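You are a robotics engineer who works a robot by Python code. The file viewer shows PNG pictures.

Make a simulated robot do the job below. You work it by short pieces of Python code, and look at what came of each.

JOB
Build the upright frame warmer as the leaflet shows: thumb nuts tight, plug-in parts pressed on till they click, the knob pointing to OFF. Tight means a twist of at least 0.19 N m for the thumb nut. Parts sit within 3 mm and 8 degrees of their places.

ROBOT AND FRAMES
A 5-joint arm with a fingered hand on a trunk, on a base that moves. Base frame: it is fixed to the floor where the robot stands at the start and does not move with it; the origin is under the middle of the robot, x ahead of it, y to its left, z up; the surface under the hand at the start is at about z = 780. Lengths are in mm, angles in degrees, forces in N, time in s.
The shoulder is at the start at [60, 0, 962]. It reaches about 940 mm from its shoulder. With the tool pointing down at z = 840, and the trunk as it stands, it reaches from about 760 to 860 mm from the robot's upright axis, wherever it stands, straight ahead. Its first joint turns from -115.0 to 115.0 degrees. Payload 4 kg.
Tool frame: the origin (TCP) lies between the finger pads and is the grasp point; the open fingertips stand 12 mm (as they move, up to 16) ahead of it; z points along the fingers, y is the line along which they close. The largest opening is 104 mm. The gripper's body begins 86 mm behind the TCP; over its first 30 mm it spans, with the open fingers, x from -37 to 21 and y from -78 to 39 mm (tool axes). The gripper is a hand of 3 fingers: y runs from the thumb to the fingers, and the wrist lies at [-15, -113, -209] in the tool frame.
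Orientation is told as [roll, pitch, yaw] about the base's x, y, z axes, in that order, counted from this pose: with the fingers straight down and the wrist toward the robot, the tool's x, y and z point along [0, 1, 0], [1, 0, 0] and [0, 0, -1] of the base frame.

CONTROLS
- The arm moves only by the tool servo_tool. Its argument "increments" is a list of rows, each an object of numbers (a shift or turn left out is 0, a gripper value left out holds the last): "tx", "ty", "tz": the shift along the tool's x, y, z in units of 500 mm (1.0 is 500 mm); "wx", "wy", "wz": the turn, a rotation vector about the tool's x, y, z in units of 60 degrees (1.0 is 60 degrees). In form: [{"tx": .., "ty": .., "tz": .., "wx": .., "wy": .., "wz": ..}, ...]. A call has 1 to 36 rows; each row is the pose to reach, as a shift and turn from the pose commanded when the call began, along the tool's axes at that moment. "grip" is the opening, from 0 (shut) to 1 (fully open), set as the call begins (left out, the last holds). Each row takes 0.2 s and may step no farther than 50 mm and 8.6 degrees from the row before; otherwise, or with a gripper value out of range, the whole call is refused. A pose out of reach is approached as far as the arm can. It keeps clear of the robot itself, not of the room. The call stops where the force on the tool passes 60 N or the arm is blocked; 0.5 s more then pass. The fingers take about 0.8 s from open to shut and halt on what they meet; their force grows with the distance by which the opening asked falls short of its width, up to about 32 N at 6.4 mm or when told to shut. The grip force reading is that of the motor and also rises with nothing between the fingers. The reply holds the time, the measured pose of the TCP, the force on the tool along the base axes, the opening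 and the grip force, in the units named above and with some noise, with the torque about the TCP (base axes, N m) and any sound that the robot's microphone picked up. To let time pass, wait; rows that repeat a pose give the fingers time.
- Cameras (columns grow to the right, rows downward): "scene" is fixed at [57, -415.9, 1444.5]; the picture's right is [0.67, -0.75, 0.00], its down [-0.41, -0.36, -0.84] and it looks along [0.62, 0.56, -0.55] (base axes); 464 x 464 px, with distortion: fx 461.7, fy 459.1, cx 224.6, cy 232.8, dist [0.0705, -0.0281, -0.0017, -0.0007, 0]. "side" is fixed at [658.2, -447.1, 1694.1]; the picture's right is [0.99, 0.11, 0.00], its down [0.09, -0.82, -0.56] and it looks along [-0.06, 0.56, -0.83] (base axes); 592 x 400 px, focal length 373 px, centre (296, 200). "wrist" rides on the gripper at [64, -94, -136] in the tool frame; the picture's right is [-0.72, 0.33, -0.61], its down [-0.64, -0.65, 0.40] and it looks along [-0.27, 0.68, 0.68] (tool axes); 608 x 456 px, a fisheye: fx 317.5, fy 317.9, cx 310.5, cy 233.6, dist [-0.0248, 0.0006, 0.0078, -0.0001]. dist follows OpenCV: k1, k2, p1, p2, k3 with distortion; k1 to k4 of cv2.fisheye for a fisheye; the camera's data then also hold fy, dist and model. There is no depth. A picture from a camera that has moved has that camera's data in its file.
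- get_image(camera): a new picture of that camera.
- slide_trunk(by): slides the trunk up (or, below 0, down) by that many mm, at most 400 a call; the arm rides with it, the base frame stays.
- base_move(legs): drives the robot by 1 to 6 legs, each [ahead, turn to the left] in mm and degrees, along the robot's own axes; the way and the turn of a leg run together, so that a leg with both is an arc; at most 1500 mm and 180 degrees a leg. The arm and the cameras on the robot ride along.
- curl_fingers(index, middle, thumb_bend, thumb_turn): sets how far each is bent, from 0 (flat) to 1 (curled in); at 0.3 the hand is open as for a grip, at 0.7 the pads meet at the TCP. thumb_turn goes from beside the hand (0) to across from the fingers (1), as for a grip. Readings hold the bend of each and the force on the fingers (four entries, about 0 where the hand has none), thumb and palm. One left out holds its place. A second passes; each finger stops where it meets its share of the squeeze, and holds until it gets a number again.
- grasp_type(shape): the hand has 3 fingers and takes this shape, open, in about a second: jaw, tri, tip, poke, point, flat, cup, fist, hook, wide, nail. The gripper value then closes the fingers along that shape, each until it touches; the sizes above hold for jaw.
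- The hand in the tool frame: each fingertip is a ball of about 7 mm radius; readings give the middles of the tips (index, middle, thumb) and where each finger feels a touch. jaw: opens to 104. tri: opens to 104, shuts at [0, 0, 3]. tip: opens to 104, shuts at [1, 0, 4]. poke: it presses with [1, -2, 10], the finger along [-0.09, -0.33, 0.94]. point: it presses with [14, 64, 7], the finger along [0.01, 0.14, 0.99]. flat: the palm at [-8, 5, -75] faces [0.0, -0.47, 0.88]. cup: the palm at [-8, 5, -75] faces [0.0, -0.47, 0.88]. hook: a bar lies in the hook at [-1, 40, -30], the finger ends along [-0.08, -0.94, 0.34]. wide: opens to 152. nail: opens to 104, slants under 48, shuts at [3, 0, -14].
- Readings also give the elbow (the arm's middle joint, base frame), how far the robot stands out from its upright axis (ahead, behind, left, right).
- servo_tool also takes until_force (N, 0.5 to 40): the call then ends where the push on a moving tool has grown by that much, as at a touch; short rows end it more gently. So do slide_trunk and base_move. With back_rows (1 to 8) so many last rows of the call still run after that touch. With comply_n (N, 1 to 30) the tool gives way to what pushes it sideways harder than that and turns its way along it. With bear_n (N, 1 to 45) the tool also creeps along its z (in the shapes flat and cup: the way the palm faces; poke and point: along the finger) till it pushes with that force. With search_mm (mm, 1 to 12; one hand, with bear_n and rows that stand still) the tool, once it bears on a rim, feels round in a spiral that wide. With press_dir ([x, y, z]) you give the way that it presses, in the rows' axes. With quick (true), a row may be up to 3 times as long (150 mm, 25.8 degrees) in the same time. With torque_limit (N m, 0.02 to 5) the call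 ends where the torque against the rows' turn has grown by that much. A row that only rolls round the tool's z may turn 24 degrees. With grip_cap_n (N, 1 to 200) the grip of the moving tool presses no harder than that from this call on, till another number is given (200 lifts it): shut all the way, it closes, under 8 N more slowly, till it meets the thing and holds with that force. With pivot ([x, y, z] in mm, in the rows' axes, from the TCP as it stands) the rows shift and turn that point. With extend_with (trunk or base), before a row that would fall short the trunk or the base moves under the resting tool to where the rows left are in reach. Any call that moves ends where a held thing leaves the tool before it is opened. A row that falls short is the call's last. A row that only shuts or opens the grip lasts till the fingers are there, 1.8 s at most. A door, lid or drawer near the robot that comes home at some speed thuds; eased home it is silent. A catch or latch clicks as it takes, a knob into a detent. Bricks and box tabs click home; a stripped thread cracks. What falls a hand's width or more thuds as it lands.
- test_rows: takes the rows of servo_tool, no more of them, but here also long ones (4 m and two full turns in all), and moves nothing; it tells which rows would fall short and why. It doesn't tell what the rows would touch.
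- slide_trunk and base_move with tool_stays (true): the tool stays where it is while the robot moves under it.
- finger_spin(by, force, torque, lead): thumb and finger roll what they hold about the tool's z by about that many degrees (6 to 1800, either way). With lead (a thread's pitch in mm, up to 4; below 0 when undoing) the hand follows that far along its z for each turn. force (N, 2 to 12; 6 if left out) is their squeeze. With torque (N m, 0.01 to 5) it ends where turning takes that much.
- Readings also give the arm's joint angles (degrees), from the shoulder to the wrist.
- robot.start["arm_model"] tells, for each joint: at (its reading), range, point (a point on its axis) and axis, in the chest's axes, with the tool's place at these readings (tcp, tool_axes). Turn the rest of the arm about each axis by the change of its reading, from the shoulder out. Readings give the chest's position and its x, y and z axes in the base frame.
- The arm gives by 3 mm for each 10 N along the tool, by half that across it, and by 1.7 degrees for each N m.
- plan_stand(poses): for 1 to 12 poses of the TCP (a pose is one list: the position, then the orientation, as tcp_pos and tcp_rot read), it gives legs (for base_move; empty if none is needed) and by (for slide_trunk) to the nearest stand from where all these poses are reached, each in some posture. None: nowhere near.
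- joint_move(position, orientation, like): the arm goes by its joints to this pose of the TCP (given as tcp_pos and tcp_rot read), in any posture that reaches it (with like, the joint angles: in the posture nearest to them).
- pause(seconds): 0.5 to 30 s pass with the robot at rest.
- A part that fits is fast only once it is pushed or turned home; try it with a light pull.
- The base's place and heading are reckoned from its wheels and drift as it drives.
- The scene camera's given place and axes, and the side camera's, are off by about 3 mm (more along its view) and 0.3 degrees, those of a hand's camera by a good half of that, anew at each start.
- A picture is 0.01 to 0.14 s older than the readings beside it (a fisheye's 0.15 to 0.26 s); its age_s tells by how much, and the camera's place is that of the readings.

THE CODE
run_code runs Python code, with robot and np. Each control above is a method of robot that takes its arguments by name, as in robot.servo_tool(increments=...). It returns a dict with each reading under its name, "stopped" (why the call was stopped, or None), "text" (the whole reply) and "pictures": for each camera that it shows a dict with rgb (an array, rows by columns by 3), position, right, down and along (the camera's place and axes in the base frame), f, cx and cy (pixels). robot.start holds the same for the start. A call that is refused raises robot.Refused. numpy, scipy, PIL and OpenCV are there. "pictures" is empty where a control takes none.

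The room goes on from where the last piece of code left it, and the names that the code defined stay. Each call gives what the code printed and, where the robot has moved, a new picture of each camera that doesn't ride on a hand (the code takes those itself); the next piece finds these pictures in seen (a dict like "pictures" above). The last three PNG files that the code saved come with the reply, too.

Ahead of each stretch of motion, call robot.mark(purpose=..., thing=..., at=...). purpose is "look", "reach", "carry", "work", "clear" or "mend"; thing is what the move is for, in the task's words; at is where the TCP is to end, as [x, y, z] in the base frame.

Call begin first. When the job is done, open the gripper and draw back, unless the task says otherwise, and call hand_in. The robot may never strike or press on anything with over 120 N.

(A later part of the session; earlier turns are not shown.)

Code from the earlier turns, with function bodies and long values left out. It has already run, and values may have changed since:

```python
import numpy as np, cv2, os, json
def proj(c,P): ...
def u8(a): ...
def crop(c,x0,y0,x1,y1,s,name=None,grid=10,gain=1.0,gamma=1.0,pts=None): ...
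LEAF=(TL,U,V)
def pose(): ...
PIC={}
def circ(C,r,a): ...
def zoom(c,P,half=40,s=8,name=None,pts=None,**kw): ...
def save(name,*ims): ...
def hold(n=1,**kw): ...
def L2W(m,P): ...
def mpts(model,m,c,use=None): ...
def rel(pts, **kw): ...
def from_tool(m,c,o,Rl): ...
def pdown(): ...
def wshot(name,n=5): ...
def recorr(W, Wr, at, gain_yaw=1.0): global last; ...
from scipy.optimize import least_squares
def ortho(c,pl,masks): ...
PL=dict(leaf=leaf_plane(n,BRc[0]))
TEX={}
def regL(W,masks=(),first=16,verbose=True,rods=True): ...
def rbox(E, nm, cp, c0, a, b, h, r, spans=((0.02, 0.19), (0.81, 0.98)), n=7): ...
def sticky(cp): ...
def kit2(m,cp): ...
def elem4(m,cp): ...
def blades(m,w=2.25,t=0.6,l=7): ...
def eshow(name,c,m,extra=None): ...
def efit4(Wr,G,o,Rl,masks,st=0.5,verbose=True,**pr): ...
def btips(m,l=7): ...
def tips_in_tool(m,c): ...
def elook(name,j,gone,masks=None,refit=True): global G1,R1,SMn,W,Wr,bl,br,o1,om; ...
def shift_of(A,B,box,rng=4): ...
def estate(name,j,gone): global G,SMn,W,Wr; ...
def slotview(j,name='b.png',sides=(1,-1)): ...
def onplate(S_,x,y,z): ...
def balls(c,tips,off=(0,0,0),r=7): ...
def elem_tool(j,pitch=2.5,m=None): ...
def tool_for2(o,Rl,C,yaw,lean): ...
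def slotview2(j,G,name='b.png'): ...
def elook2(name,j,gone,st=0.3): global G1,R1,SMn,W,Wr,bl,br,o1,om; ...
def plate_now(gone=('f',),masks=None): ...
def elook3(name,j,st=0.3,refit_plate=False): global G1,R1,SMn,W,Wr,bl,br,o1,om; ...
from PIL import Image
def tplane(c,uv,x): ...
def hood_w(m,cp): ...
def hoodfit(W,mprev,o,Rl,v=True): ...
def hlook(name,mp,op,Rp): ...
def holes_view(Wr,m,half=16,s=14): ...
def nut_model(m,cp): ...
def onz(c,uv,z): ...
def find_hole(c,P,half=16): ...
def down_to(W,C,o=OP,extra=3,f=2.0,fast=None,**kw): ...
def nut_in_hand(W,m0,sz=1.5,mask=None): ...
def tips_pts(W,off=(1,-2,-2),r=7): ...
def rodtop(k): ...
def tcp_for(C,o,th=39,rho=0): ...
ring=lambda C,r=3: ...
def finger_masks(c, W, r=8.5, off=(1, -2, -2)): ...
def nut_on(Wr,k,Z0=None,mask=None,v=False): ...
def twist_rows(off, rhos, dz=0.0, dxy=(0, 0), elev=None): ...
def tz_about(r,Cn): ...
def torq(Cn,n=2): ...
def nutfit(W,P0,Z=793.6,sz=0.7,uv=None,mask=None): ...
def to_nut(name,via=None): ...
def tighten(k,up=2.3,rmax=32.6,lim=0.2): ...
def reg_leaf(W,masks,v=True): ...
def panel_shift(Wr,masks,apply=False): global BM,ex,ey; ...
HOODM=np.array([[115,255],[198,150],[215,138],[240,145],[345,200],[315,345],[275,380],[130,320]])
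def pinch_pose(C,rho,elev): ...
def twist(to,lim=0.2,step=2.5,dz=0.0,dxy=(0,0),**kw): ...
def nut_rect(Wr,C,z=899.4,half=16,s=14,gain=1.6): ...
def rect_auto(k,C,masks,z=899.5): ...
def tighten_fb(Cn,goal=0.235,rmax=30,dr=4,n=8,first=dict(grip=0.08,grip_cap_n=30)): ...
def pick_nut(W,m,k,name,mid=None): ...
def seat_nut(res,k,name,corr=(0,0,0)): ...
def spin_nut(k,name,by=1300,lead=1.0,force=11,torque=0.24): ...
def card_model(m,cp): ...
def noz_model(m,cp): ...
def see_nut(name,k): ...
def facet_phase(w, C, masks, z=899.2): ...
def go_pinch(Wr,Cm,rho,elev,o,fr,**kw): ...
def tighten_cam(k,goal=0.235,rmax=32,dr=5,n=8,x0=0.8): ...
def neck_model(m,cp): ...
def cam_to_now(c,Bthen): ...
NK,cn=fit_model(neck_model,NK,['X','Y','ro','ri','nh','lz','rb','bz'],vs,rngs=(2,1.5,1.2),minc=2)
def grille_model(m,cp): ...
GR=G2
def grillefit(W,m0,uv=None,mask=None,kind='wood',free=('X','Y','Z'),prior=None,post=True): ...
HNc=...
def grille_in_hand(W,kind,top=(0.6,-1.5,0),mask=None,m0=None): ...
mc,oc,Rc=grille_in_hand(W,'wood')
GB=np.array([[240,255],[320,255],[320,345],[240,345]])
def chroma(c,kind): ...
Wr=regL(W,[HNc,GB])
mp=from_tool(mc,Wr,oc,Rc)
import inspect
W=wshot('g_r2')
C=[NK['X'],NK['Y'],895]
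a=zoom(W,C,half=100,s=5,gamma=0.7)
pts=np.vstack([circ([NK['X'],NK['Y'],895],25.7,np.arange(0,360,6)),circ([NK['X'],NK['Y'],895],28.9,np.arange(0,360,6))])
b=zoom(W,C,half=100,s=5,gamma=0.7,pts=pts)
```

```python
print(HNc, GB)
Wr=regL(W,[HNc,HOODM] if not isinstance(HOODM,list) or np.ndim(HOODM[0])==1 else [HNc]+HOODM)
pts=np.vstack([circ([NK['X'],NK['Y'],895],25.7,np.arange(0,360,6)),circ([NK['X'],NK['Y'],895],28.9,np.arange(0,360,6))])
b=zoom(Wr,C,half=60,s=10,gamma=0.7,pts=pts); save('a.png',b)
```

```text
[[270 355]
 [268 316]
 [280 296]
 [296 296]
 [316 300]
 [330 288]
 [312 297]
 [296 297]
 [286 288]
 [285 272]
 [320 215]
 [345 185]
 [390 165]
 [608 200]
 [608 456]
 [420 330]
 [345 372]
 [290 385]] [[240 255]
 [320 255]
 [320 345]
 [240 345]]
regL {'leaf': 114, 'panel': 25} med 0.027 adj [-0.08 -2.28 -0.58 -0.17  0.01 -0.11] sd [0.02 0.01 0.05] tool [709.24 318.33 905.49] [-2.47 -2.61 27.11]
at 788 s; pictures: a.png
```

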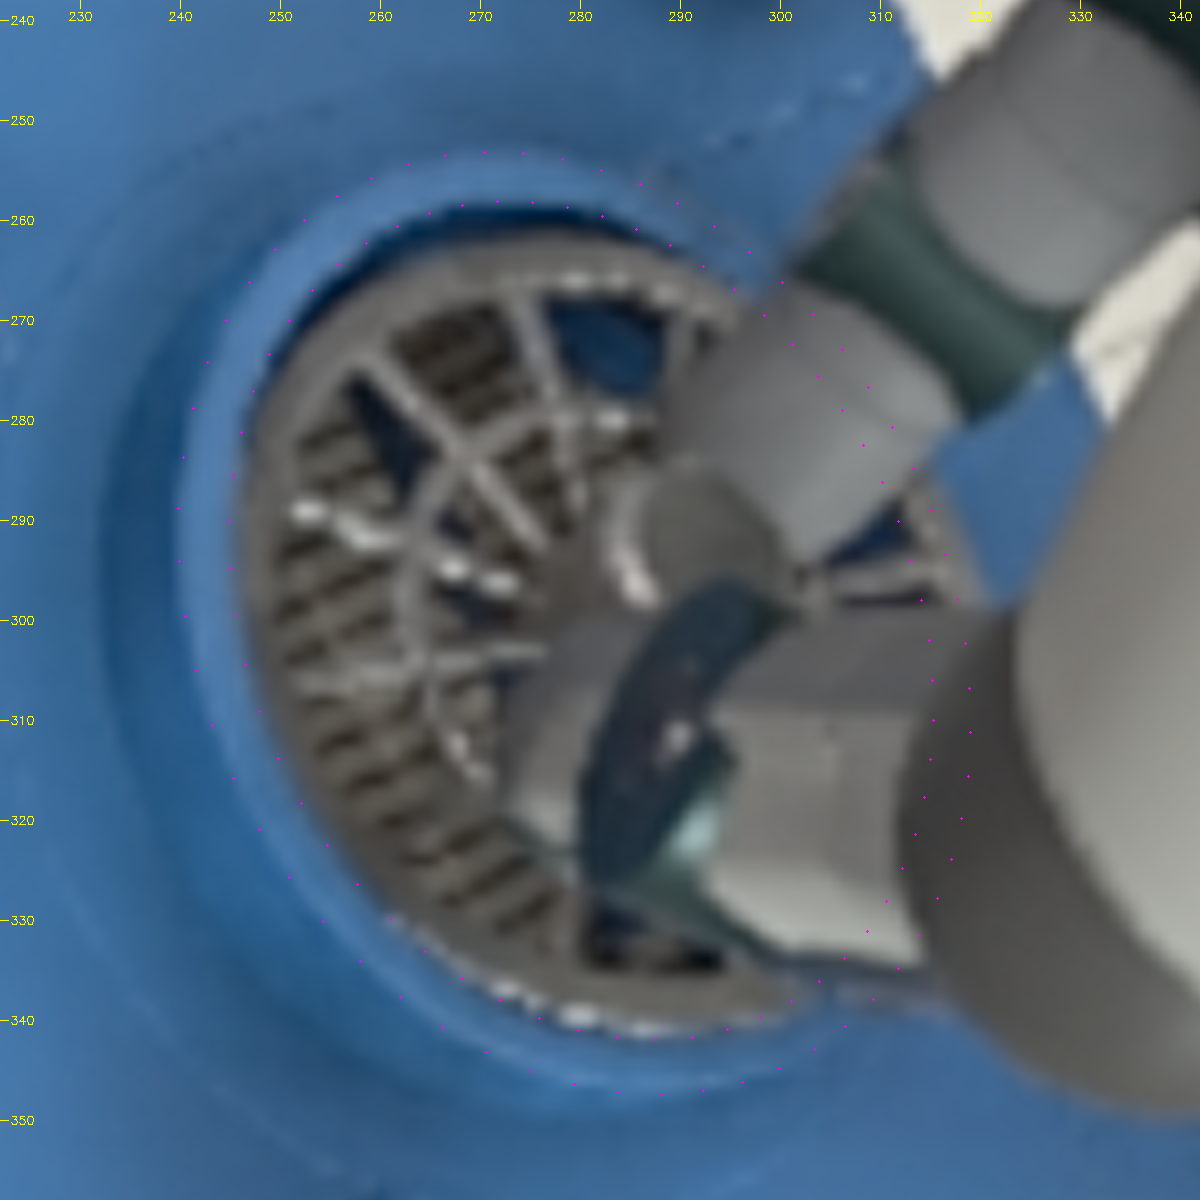

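```python
outer=np.array([[248.5,277],[251,272],[255,267.8],[260,264.5],[266,262],[272,261],[280,261.3],[287,263.5],[294,268],[316,287],[318.5,293],[320.5,298],[302,337.5],[297,340],[290,341.5],[283,341.3],[276,339.5],[269,336]])
inner=np.array([[251.5,281],[257,273],[266,268],[272,267],[286,267.5],[294,272],[313,288],[316,298],[294,335],[283,335],[270,329.5],[258,318],[251.5,304],[250,293]])
post=np.array([[286,290],[288,285.5],[292,283.7],[297,286.5],[300,292],[288.5,297]])
from scipy.spatial import cKDTree
def resid(x):
    m=dict(GR,X=x[0],Y=x[1],Z=x[2],rx=x[3],ry=x[4]); an=np.arange(0,360,0.5); out=[]
    for P,uv in ((circ([0,0,0],25.1,an),outer),(circ([0,0,0],21.6,an),inner),(circ([0,0,10.2],5.8,an),post)):
        d,_=cKDTree(proj(Wr,L2W(m,P))).query(uv); out.append(d)
    return np.concatenate(out)
for rx0 in (-8,0,8):
  for ry0 in (-8,0,8):
    s=least_squares(resid,[706.5,319.2,895,rx0,ry0],diff_step=None,x_scale=1,loss='soft_l1',f_scale=0.5); print(s.x.round(2),round(s.cost,2))
m=dict(GR,X=s.x[0],Y=s.x[1],Z=s.x[2],rx=s.x[3],ry=s.x[4]); an=np.arange(0,360,5)
pts=L2W(m,np.vstack([circ([0,0,0],25.1,an),circ([0,0,0],21.6,an),circ([0,0,10.2],5.8,an[::3])]))
save('a.png',zoom(Wr,C,half=60,s=10,gamma=0.7,pts=pts))
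print(Wr['position'])
```

```text
[705.79 318.79 897.62  -9.26  -6.25] 7.46
[705.53 318.8  897.97  -9.37  -5.88] 7.45
[705.79 318.79 897.62  -9.26  -6.25] 7.46
[705.49 318.8  898.04  -9.42  -5.83] 7.45
[705.48 318.8  898.04  -9.42  -5.83] 7.45
[705.79 318.79 897.62  -9.26  -6.25] 7.46
[705.77 318.8  897.66  -9.3   -6.23] 7.46
[705.73 318.8  897.69  -9.32  -6.18] 7.46
[705.53 318.8  897.97  -9.37  -5.88] 7.45
[ 585.57389367  334.21065662 1037.15942189]
at 788 s; pictures: a.png
```

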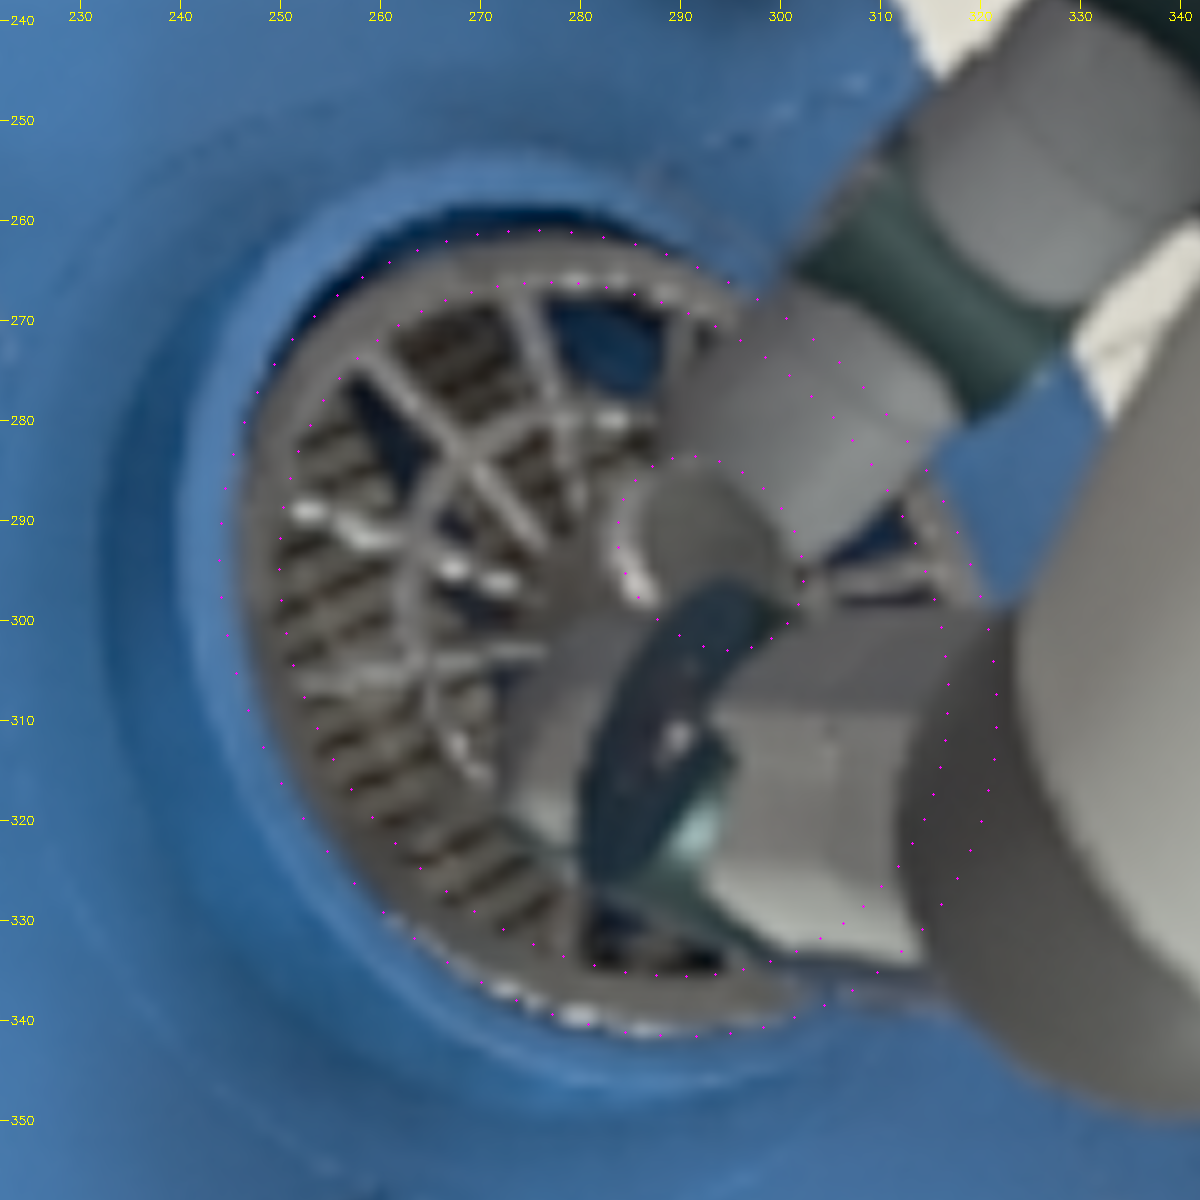

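```python
recorr(W,Wr,pose()[0])
robot.mark(purpose='mend',thing='grille',at=[708.5,319.6,897])
r=rel([[-0.3,0.45,0],[-0.6,0.9,0],[-0.8,1.3,0],[-0.8,1.3,0],[-0.8,1.3,0],[-0.8,1.3,0]],bear_n=3,press_dir=pdown())
print(r['text'])
W=wshot('g_s'); Wr=regL(W,[HNc,HOODM] if not isinstance(HOODM,list) or np.ndim(HOODM[0])==1 else [HNc]+HOODM)
save('a.png',zoom(Wr,C,half=70,s=8,gamma=0.7))
```

```text
recorr by [-0.08 -2.28  0.  ] -0.11  total at 700,200: [  3.  -13.5   0. ] -1.04
stopped=None | time=789.4 | tcp_pos=[708.0, 319.3, 900.1] | tcp_rot=[-2.2, -2.6, 27.06] | contact_force=[-0.6, -0.5, 1.0] | ft_torque=[-0.04, 0.02, -0.01] | gripper_width=8.1 | grip_force=6.2
   > mean force: [0.44, -0.37, -0.33]
   > touch: [[1.3, 5.8, 3.4], -, [1.3, -5.7, 3.2]]
   > joints allow a turn about the tool's z of: [0.0, 0.0]
time: 789.4
tcp_pos: [702.6, 332.9, 900.1]
tcp_rot: [-2.2, -2.6, 28.1]
contact_force: [-0.6, -0.5, 1.0]
mean force: [0.44, -0.37, -0.33]
ft_torque: [-0.04, 0.02, -0.01]
gripper_width: 8.1
grip_force: 6.2
shape: tip
bend: [0.67, 1.0, 0.67, 1.0]
finger forces: [5.2, 0.0, 0.1, 0.0, 5.5, 0.1]
fingertips: [[0.8, 10.3, 4.3], [-8.0, -2.9, -58.0], [-0.3, -12.6, 3.8]]
touch: [[1.3, 5.8, 3.4], -, [1.3, -5.7, 3.2]]
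joint angles: [-89.0, 32.4, 0.0, 96.5, 0.0, 11.4, -3.5]
elbow: [328.5, 141.1, 1299.2]
joints allow a turn about the tool's z of: [0.0, 0.0]
trunk travel left (down, up): [-546.0, 444.0]
robot x, y, heading: [105.9, 105.0, -63.7]
stands out: [286.0, 286.0, 675.0, 326.0]
chest position: [107.8, 103.2, 1032.7]
chest axes: [[0.4424, -0.8968, 0.0], [0.8968, 0.4424, -0.0003], [0.0002, 0.0002, 1.0]]
g_s tool by camera [708.3 318.8 901.3] [-2.23 -2.58 27.09]
regL {'leaf': 114, 'panel': 25} med 0.025 adj [-0.14  0.94  0.75 -0.15  0.04  0.03] sd [0.02 0.01 0.05] tool [708.17 319.75 902.09] [-2.34 -2.47 27.13]
at 789 s; pictures: scene, side, a.png
```

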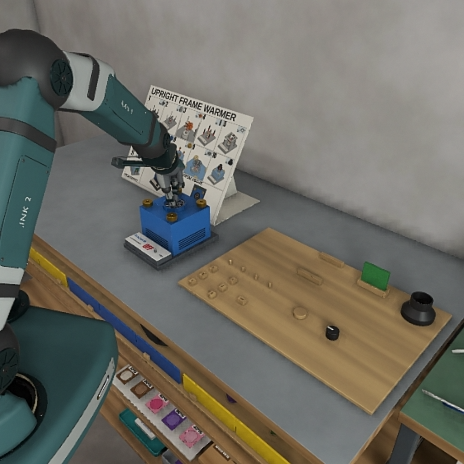

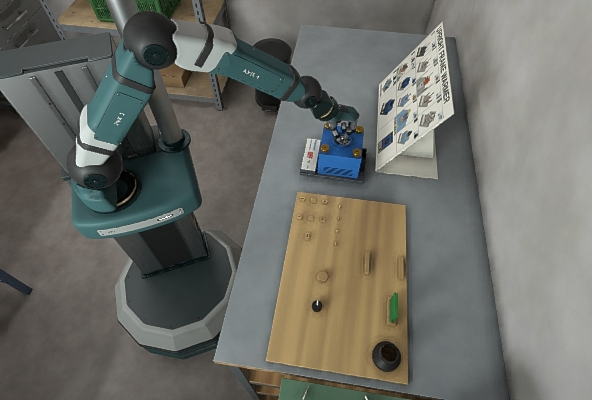

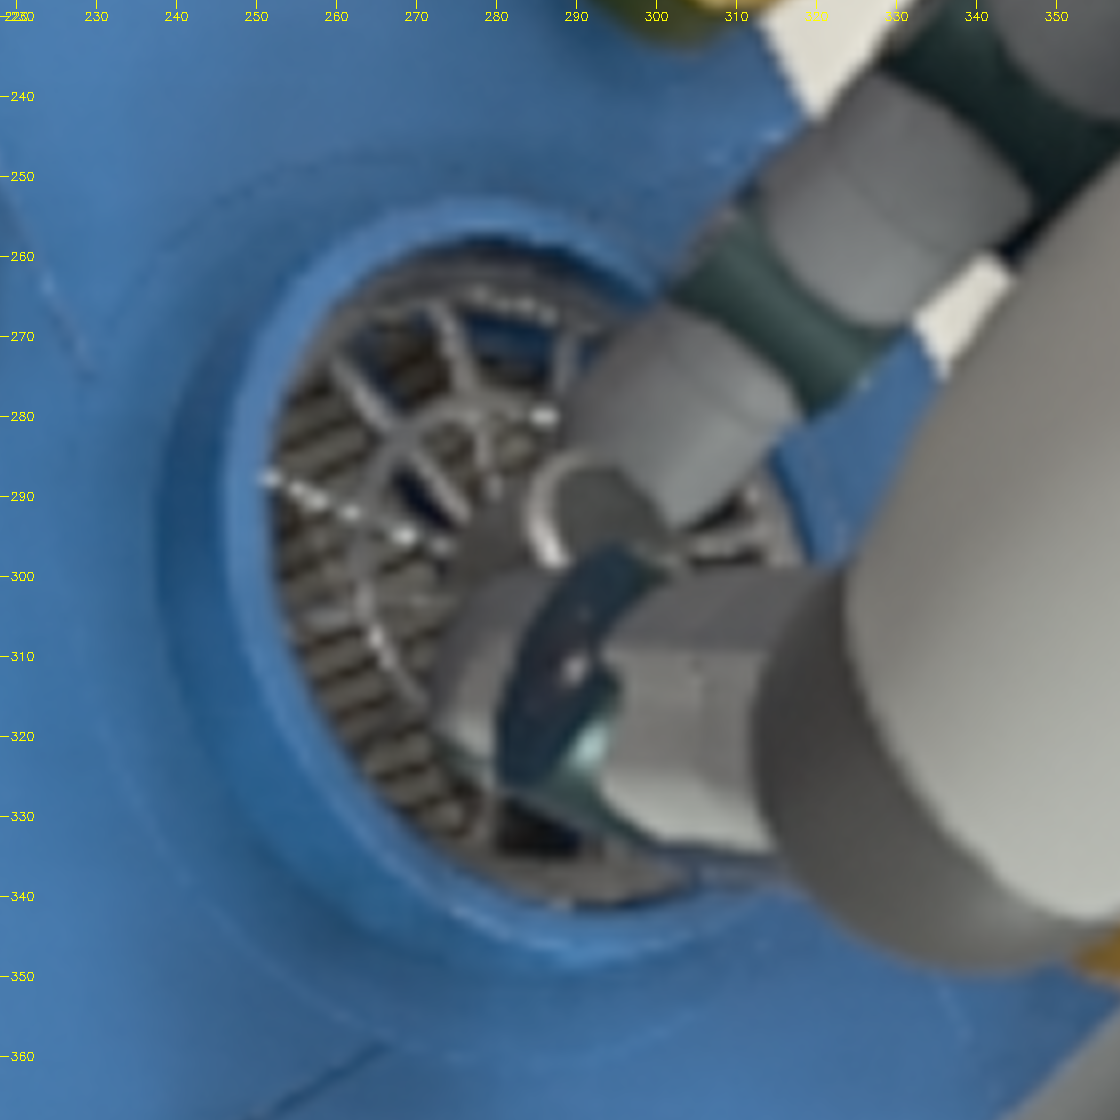

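```python
robot.mark(purpose='carry',thing='grille',at=[708.0,319.5,896])
r=hold(7,bear_n=4,press_dir=pdown()); print({k:v for k,v in r.items() if 'sound' in k})
W=wshot('g_t'); MK=[HNc,HOODM] if not isinstance(HOODM,list) or np.ndim(HOODM[0])==1 else [HNc]+HOODM
Wr=regL(W,MK)
save('a.png',zoom(Wr,C,half=70,s=8,gamma=0.7))
```

```text
stopped=None | time=791.0 | tcp_pos=[708.5, 319.7, 897.0] | tcp_rot=[-2.2, -2.6, 27.06] | contact_force=[0.1, -1.7, 4.4] | ft_torque=[-0.02, 0.09, -0.05] | gripper_width=7.5 | grip_force=5.8 | fingertips=[[0.6, 11.1, 4.3], [-8.0, -2.9, -58.0], [-0.3, -12.6, 3.8]] | finger forces=[5.3, 0.0, 0.0, 0.1, 8.9, 0.1]
   > mean force: [0.45, -1.94, 1.92]
   > touch: [[0.1, 5.5, 3.5], -, [-1.2, -11.0, 8.6]]
   > joints allow a turn about the tool's z of: [0.0, 0.0]
{}
g_t tool by camera [707.5 317.4 898.7] [-2.25 -2.56 27.1 ]
regL {'leaf': 111, 'panel': 25} med 0.027 adj [ 0.57  2.74 -0.31 -0.08  0.02  0.02] sd [0.02 0.01 0.05] tool [708.05 320.12 898.44] [-2.31 -2.51 27.13]
at 791 s; pictures: scene, side, a.png
```

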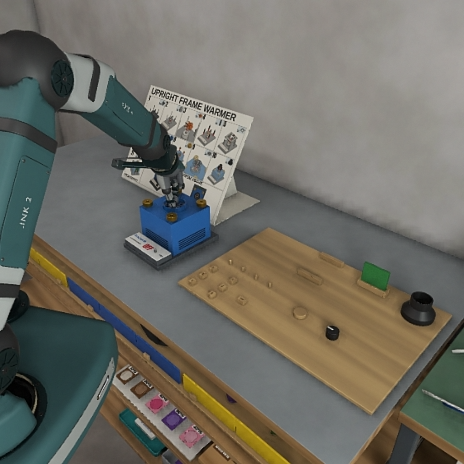

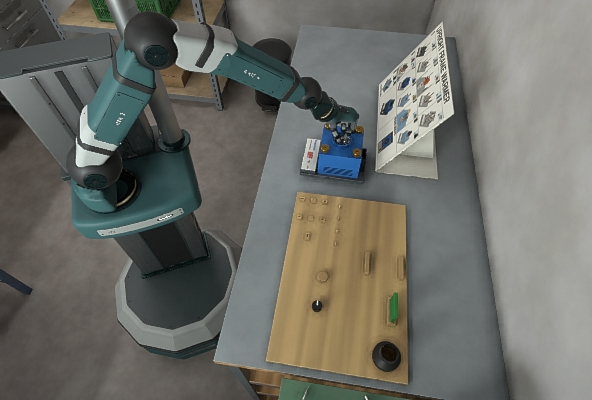

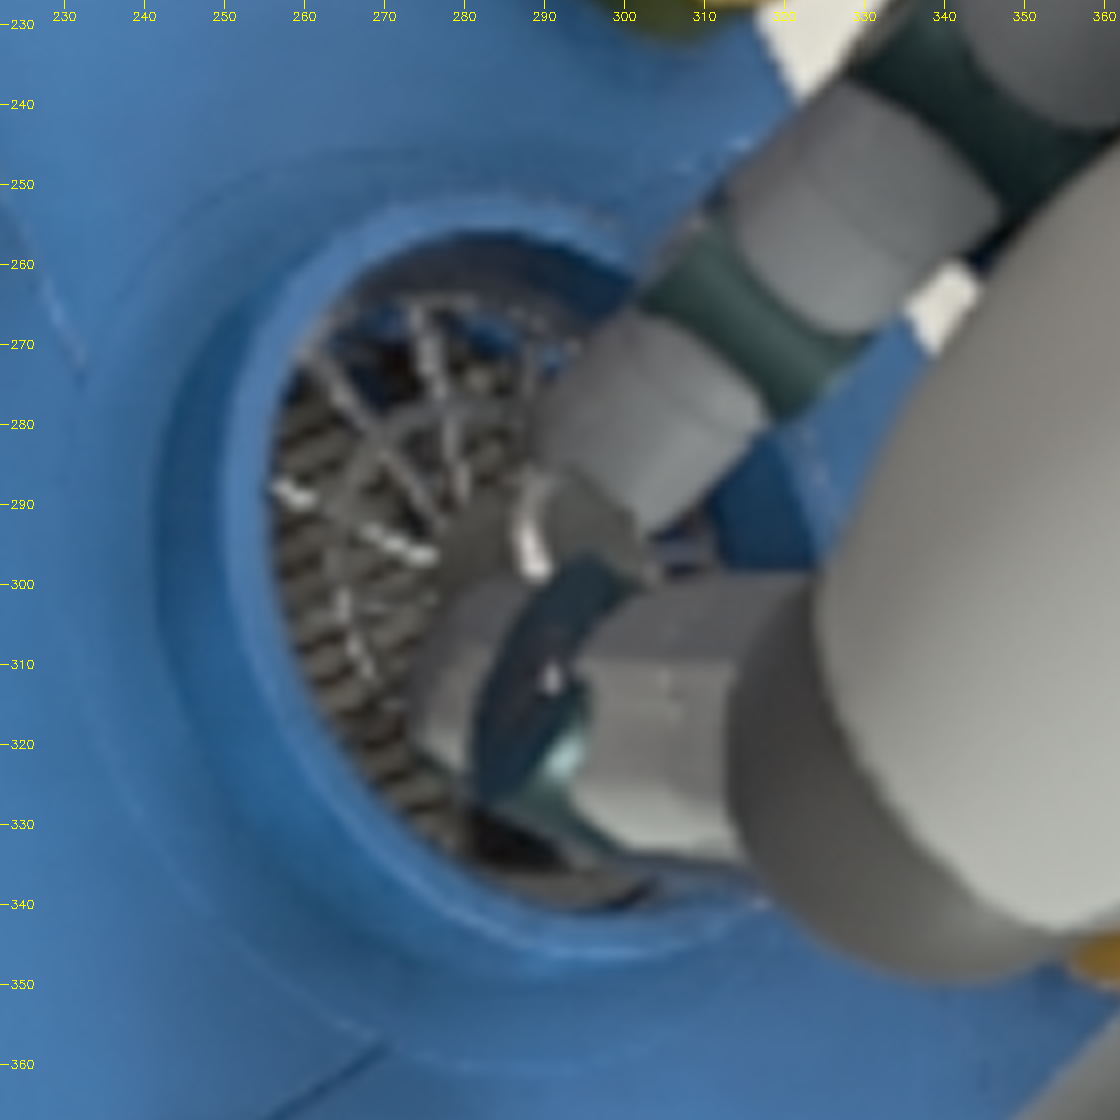

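```python
an=np.arange(0,360,5)
ims=[]
for Z in (886.5,888.5):
    m=dict(GR,X=NK['X'],Y=NK['Y'],Z=Z,rx=0,ry=0)
    pts=L2W(m,np.vstack([circ([0,0,0],25.1,an),circ([0,0,0],21.6,an),circ([0,0,10.2],5.8,an[::3])]))
    ims.append(zoom(Wr,C,half=55,s=9,gamma=0.6,pts=pts))
save('a.png',*ims)
print([k for k in PIC if 'leaf' in k.lower() or k.startswith('L')][:30])
```

```text
[]
at 791 s; pictures: a.png
```

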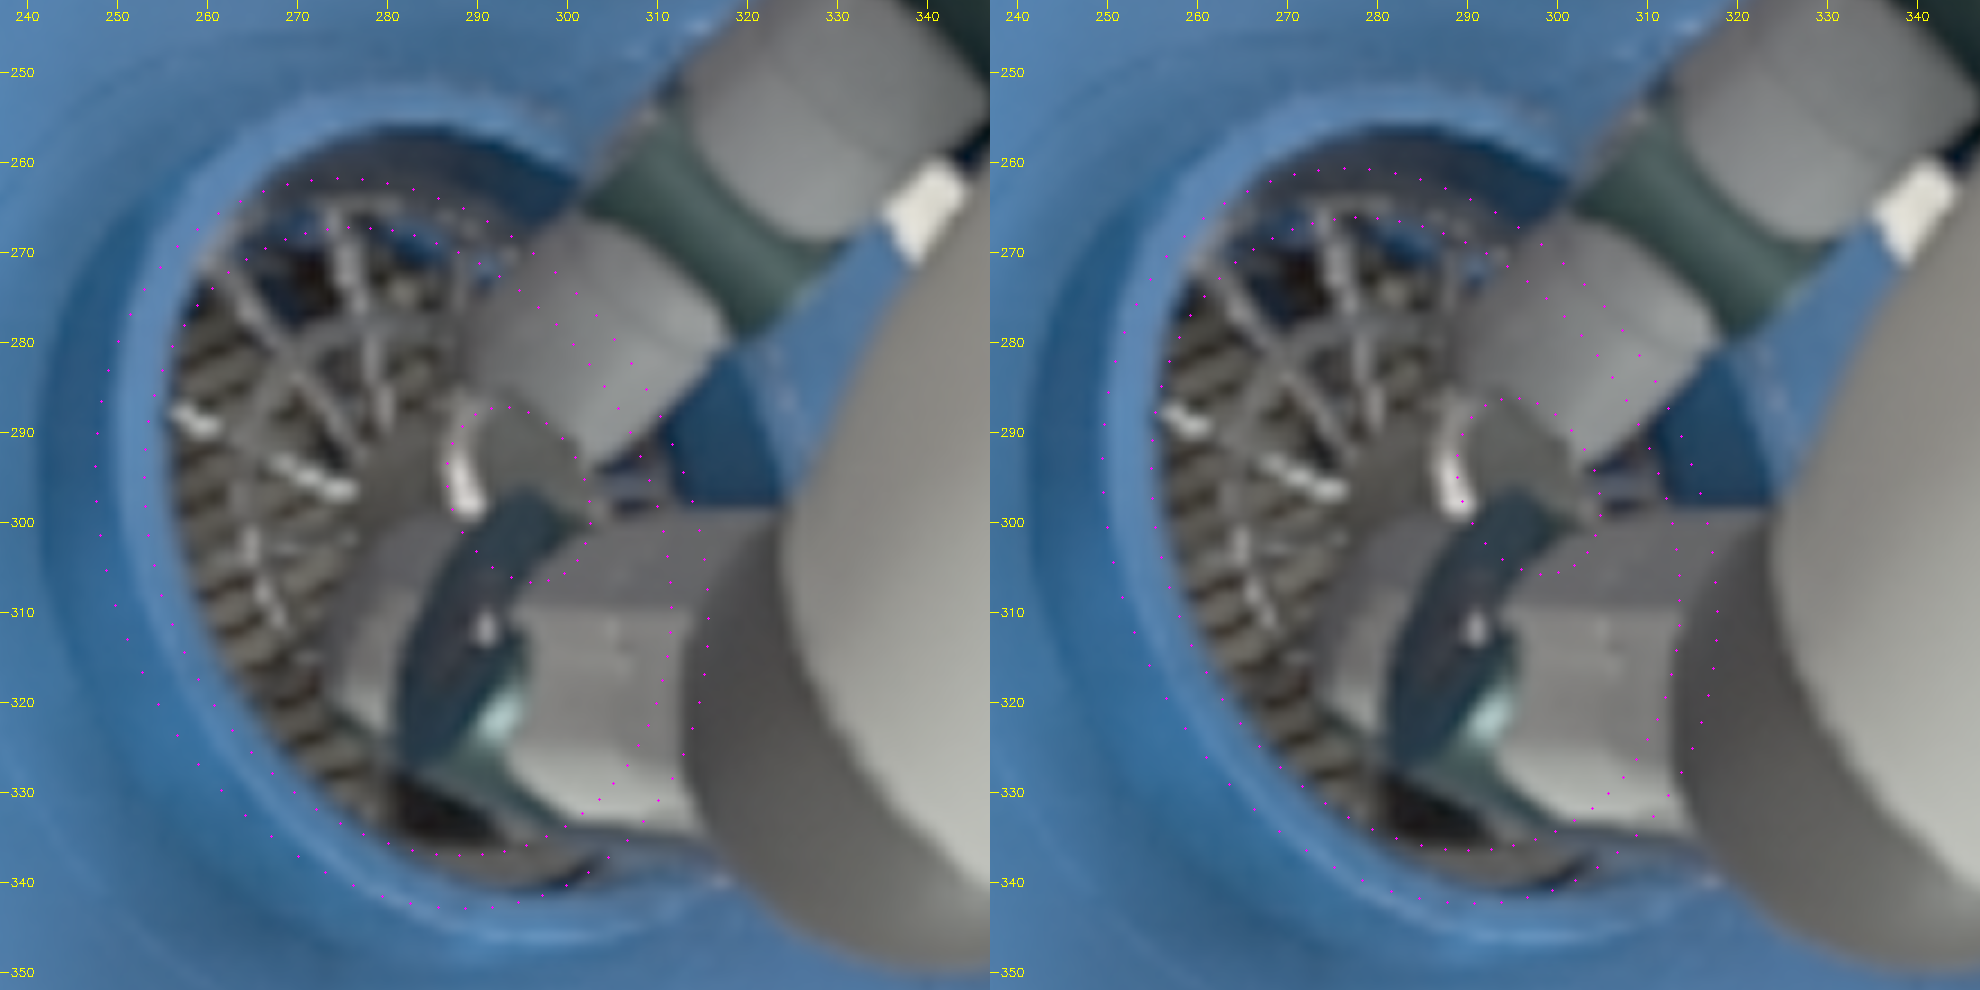

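```python
robot.mark(purpose='work',thing='grille',at=[708.3,319.3,896])
r=rel([[0,-0.3,0],[0,-0.6,0]]+[[0,-0.6,0]]*5,bear_n=11,press_dir=pdown()); print(r['text'][:900])
W=wshot('g_u'); Wr=regL(W,MK)
m=dict(GR,X=NK['X'],Y=NK['Y'],Z=886.5,rx=0,ry=0)
pts=L2W(m,np.vstack([circ([0,0,0],25.1,an),circ([0,0,0],21.6,an),circ([0,0,10.2],5.8,an[::3])]))
save('a.png',zoom(Wr,C,half=55,s=9,gamma=0.6,pts=pts),crop(Wr,180,0,430,230,4.3))
```

```text
stopped=None | time=792.6 | tcp_pos=[708.2, 319.8, 896.7] | tcp_rot=[-2.2, -2.7, 27.16] | contact_force=[-0.2, -2.9, 11.4] | ft_torque=[-0.12, 0.15, -0.07] | gripper_width=7.6 | grip_force=5.5
   > mean force: [-0.21, -2.22, 10.73]
   > touch: [[0.0, 4.8, 3.8], -, [-1.1, -12.0, 10.7]]
   > joints allow a turn about the tool's z of: [0.0, 0.0]
time: 792.6
tcp_pos: [702.8, 333.4, 896.7]
tcp_rot: [-2.2, -2.7, 28.2]
contact_force: [-0.2, -2.9, 11.4]
mean force: [-0.21, -2.22, 10.73]
ft_torque: [-0.12, 0.15, -0.07]
gripper_width: 7.6
grip_force: 5.5
shape: tip
bend: [0.66, 1.0, 0.67, 1.0]
finger forces: [5.7, 0.1, 0.0, 0.0, 15.3, 0.0]
fingertips: [[0.6, 11.1, 4.3], [-8.0, -2.9, -58.0], [-1.1, -11.1, 3.1]]
touch: [[0.0, 4.8, 3.8], -, [-1.1, -12.0, 10.7]]
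joint angles: [-89.0, 32.9, 0.0, 96.5, 0.0, 11.0, -3.5]
elbow: [326.1, 142.9, 1296.9]
joints allow a turn about the tool's z of: [0.0, 0.0]
trunk travel left (down, up): [-546.0, 444.0]
robot x, y, heading: [105.9, 105.0, -63.7]
stands out: [286.0, 286.0, 674.0, 326.0]
chest position: [106.0, 102.3, 1032.9]
chest axes: [[0.4425, -0.8968, 0.0], [0.8968, 0.4425, 0.0008], [-0.0007, -0.0004, 1.0]]
g_u tool by camera [707.1 317.5 898.5] [-2.25 -2.64 27.11]
regL {'leaf': 111, 'panel': 25} med 0.029 adj [ 0.65  2.59 -0.34 -0.13  0.09  0.01] sd [0.02 0.01 0.05] tool [707.78 320.07 898.13] [-2.32 -2.5  27.13]
at 793 s; pictures: scene, side
```

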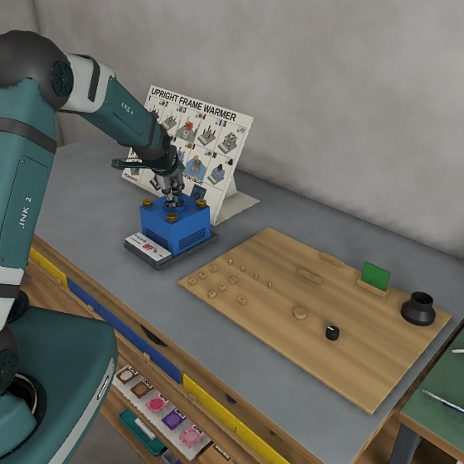

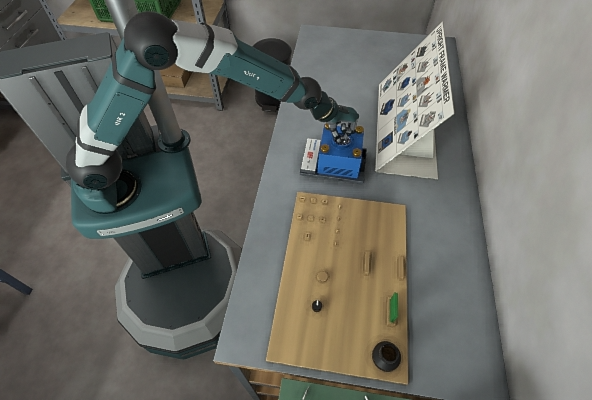

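```python
save('a.png',zoom(Wr,C,half=55,s=9,gamma=0.6,pts=pts))
ref,_=TEX['leaf']; print(ref.shape, PL['leaf'].keys() if hasattr(PL['leaf'],'keys') else PL['leaf'])
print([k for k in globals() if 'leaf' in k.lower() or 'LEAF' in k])
import os; print(sorted(os.listdir('.'))[:80])
```

```text
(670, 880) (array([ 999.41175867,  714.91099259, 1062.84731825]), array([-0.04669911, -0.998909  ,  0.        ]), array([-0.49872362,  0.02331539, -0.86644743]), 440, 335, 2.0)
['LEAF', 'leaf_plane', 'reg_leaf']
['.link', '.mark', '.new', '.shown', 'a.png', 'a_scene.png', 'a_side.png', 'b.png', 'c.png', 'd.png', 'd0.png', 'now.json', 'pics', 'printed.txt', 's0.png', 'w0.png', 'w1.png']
at 793 s; pictures: a.png
```

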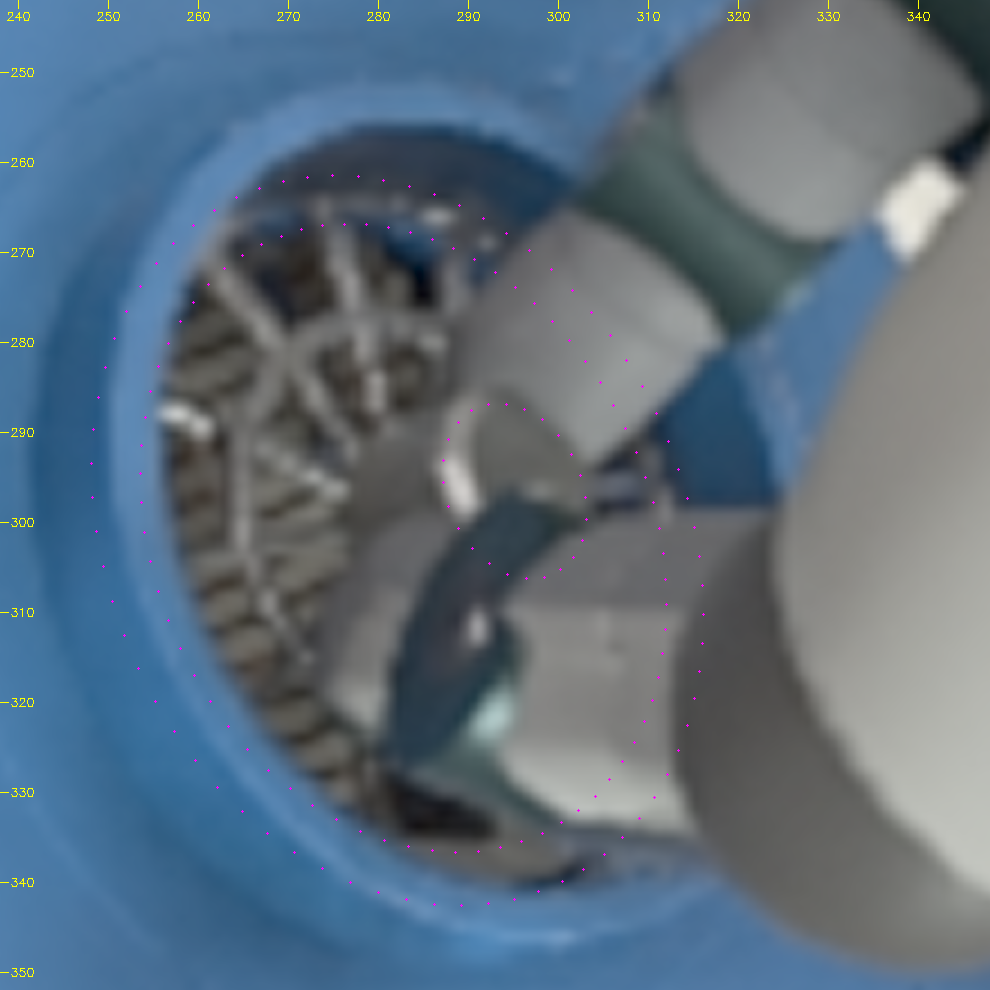

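```python
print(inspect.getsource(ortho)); print(type(LEAF)); print(list(PIC.keys())[-60:])
im,ok=ortho(Wr,PL['leaf'],[]); print(im.shape)
```

```text
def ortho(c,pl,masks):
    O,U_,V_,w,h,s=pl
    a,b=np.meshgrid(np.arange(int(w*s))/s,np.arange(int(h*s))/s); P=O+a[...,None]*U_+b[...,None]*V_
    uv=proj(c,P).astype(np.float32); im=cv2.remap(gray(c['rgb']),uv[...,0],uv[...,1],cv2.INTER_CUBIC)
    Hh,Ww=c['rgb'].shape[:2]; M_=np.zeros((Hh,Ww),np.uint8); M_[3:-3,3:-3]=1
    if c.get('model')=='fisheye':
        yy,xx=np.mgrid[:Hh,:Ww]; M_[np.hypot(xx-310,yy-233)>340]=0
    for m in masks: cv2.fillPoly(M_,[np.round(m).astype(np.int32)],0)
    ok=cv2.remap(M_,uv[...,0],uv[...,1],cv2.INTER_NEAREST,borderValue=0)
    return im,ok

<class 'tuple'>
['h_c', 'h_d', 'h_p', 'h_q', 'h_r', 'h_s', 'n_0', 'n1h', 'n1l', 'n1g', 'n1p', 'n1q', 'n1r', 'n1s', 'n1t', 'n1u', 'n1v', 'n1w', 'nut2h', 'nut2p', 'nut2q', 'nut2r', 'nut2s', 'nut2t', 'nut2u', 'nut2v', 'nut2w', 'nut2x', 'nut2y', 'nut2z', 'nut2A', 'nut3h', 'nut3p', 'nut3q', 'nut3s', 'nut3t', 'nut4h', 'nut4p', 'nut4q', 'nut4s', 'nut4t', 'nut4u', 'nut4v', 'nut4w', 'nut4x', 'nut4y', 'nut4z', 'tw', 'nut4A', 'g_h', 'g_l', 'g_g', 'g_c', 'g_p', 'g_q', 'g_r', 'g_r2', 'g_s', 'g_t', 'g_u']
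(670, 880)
at 793 s; pictures: none, as the robot has not moved
```

```python
def leaf_rgb(c,a0,a1,b0,b1,s):
    O,U_,V_,w,h,_=PL['leaf']; a,b=np.meshgrid(np.arange(a0,a1,1/s),np.arange(b0,b1,1/s)); P=O+a[...,None]*U_+b[...,None]*V_
    uv=proj(c,P).astype(np.float32); return u8(cv2.remap(np.asarray(c['rgb'],np.float32),uv[...,0],uv[...,1],cv2.INTER_CUBIC))
Image.fromarray(u8(np.repeat(ref[...,None],3,2))).resize((1760,1340),Image.BICUBIC).save('a.png')
Image.fromarray(leaf_rgb(Wr,0,440,0,335,3.5)).save('b.png')
```

```text
at 793 s; pictures: a.png, b.png
```

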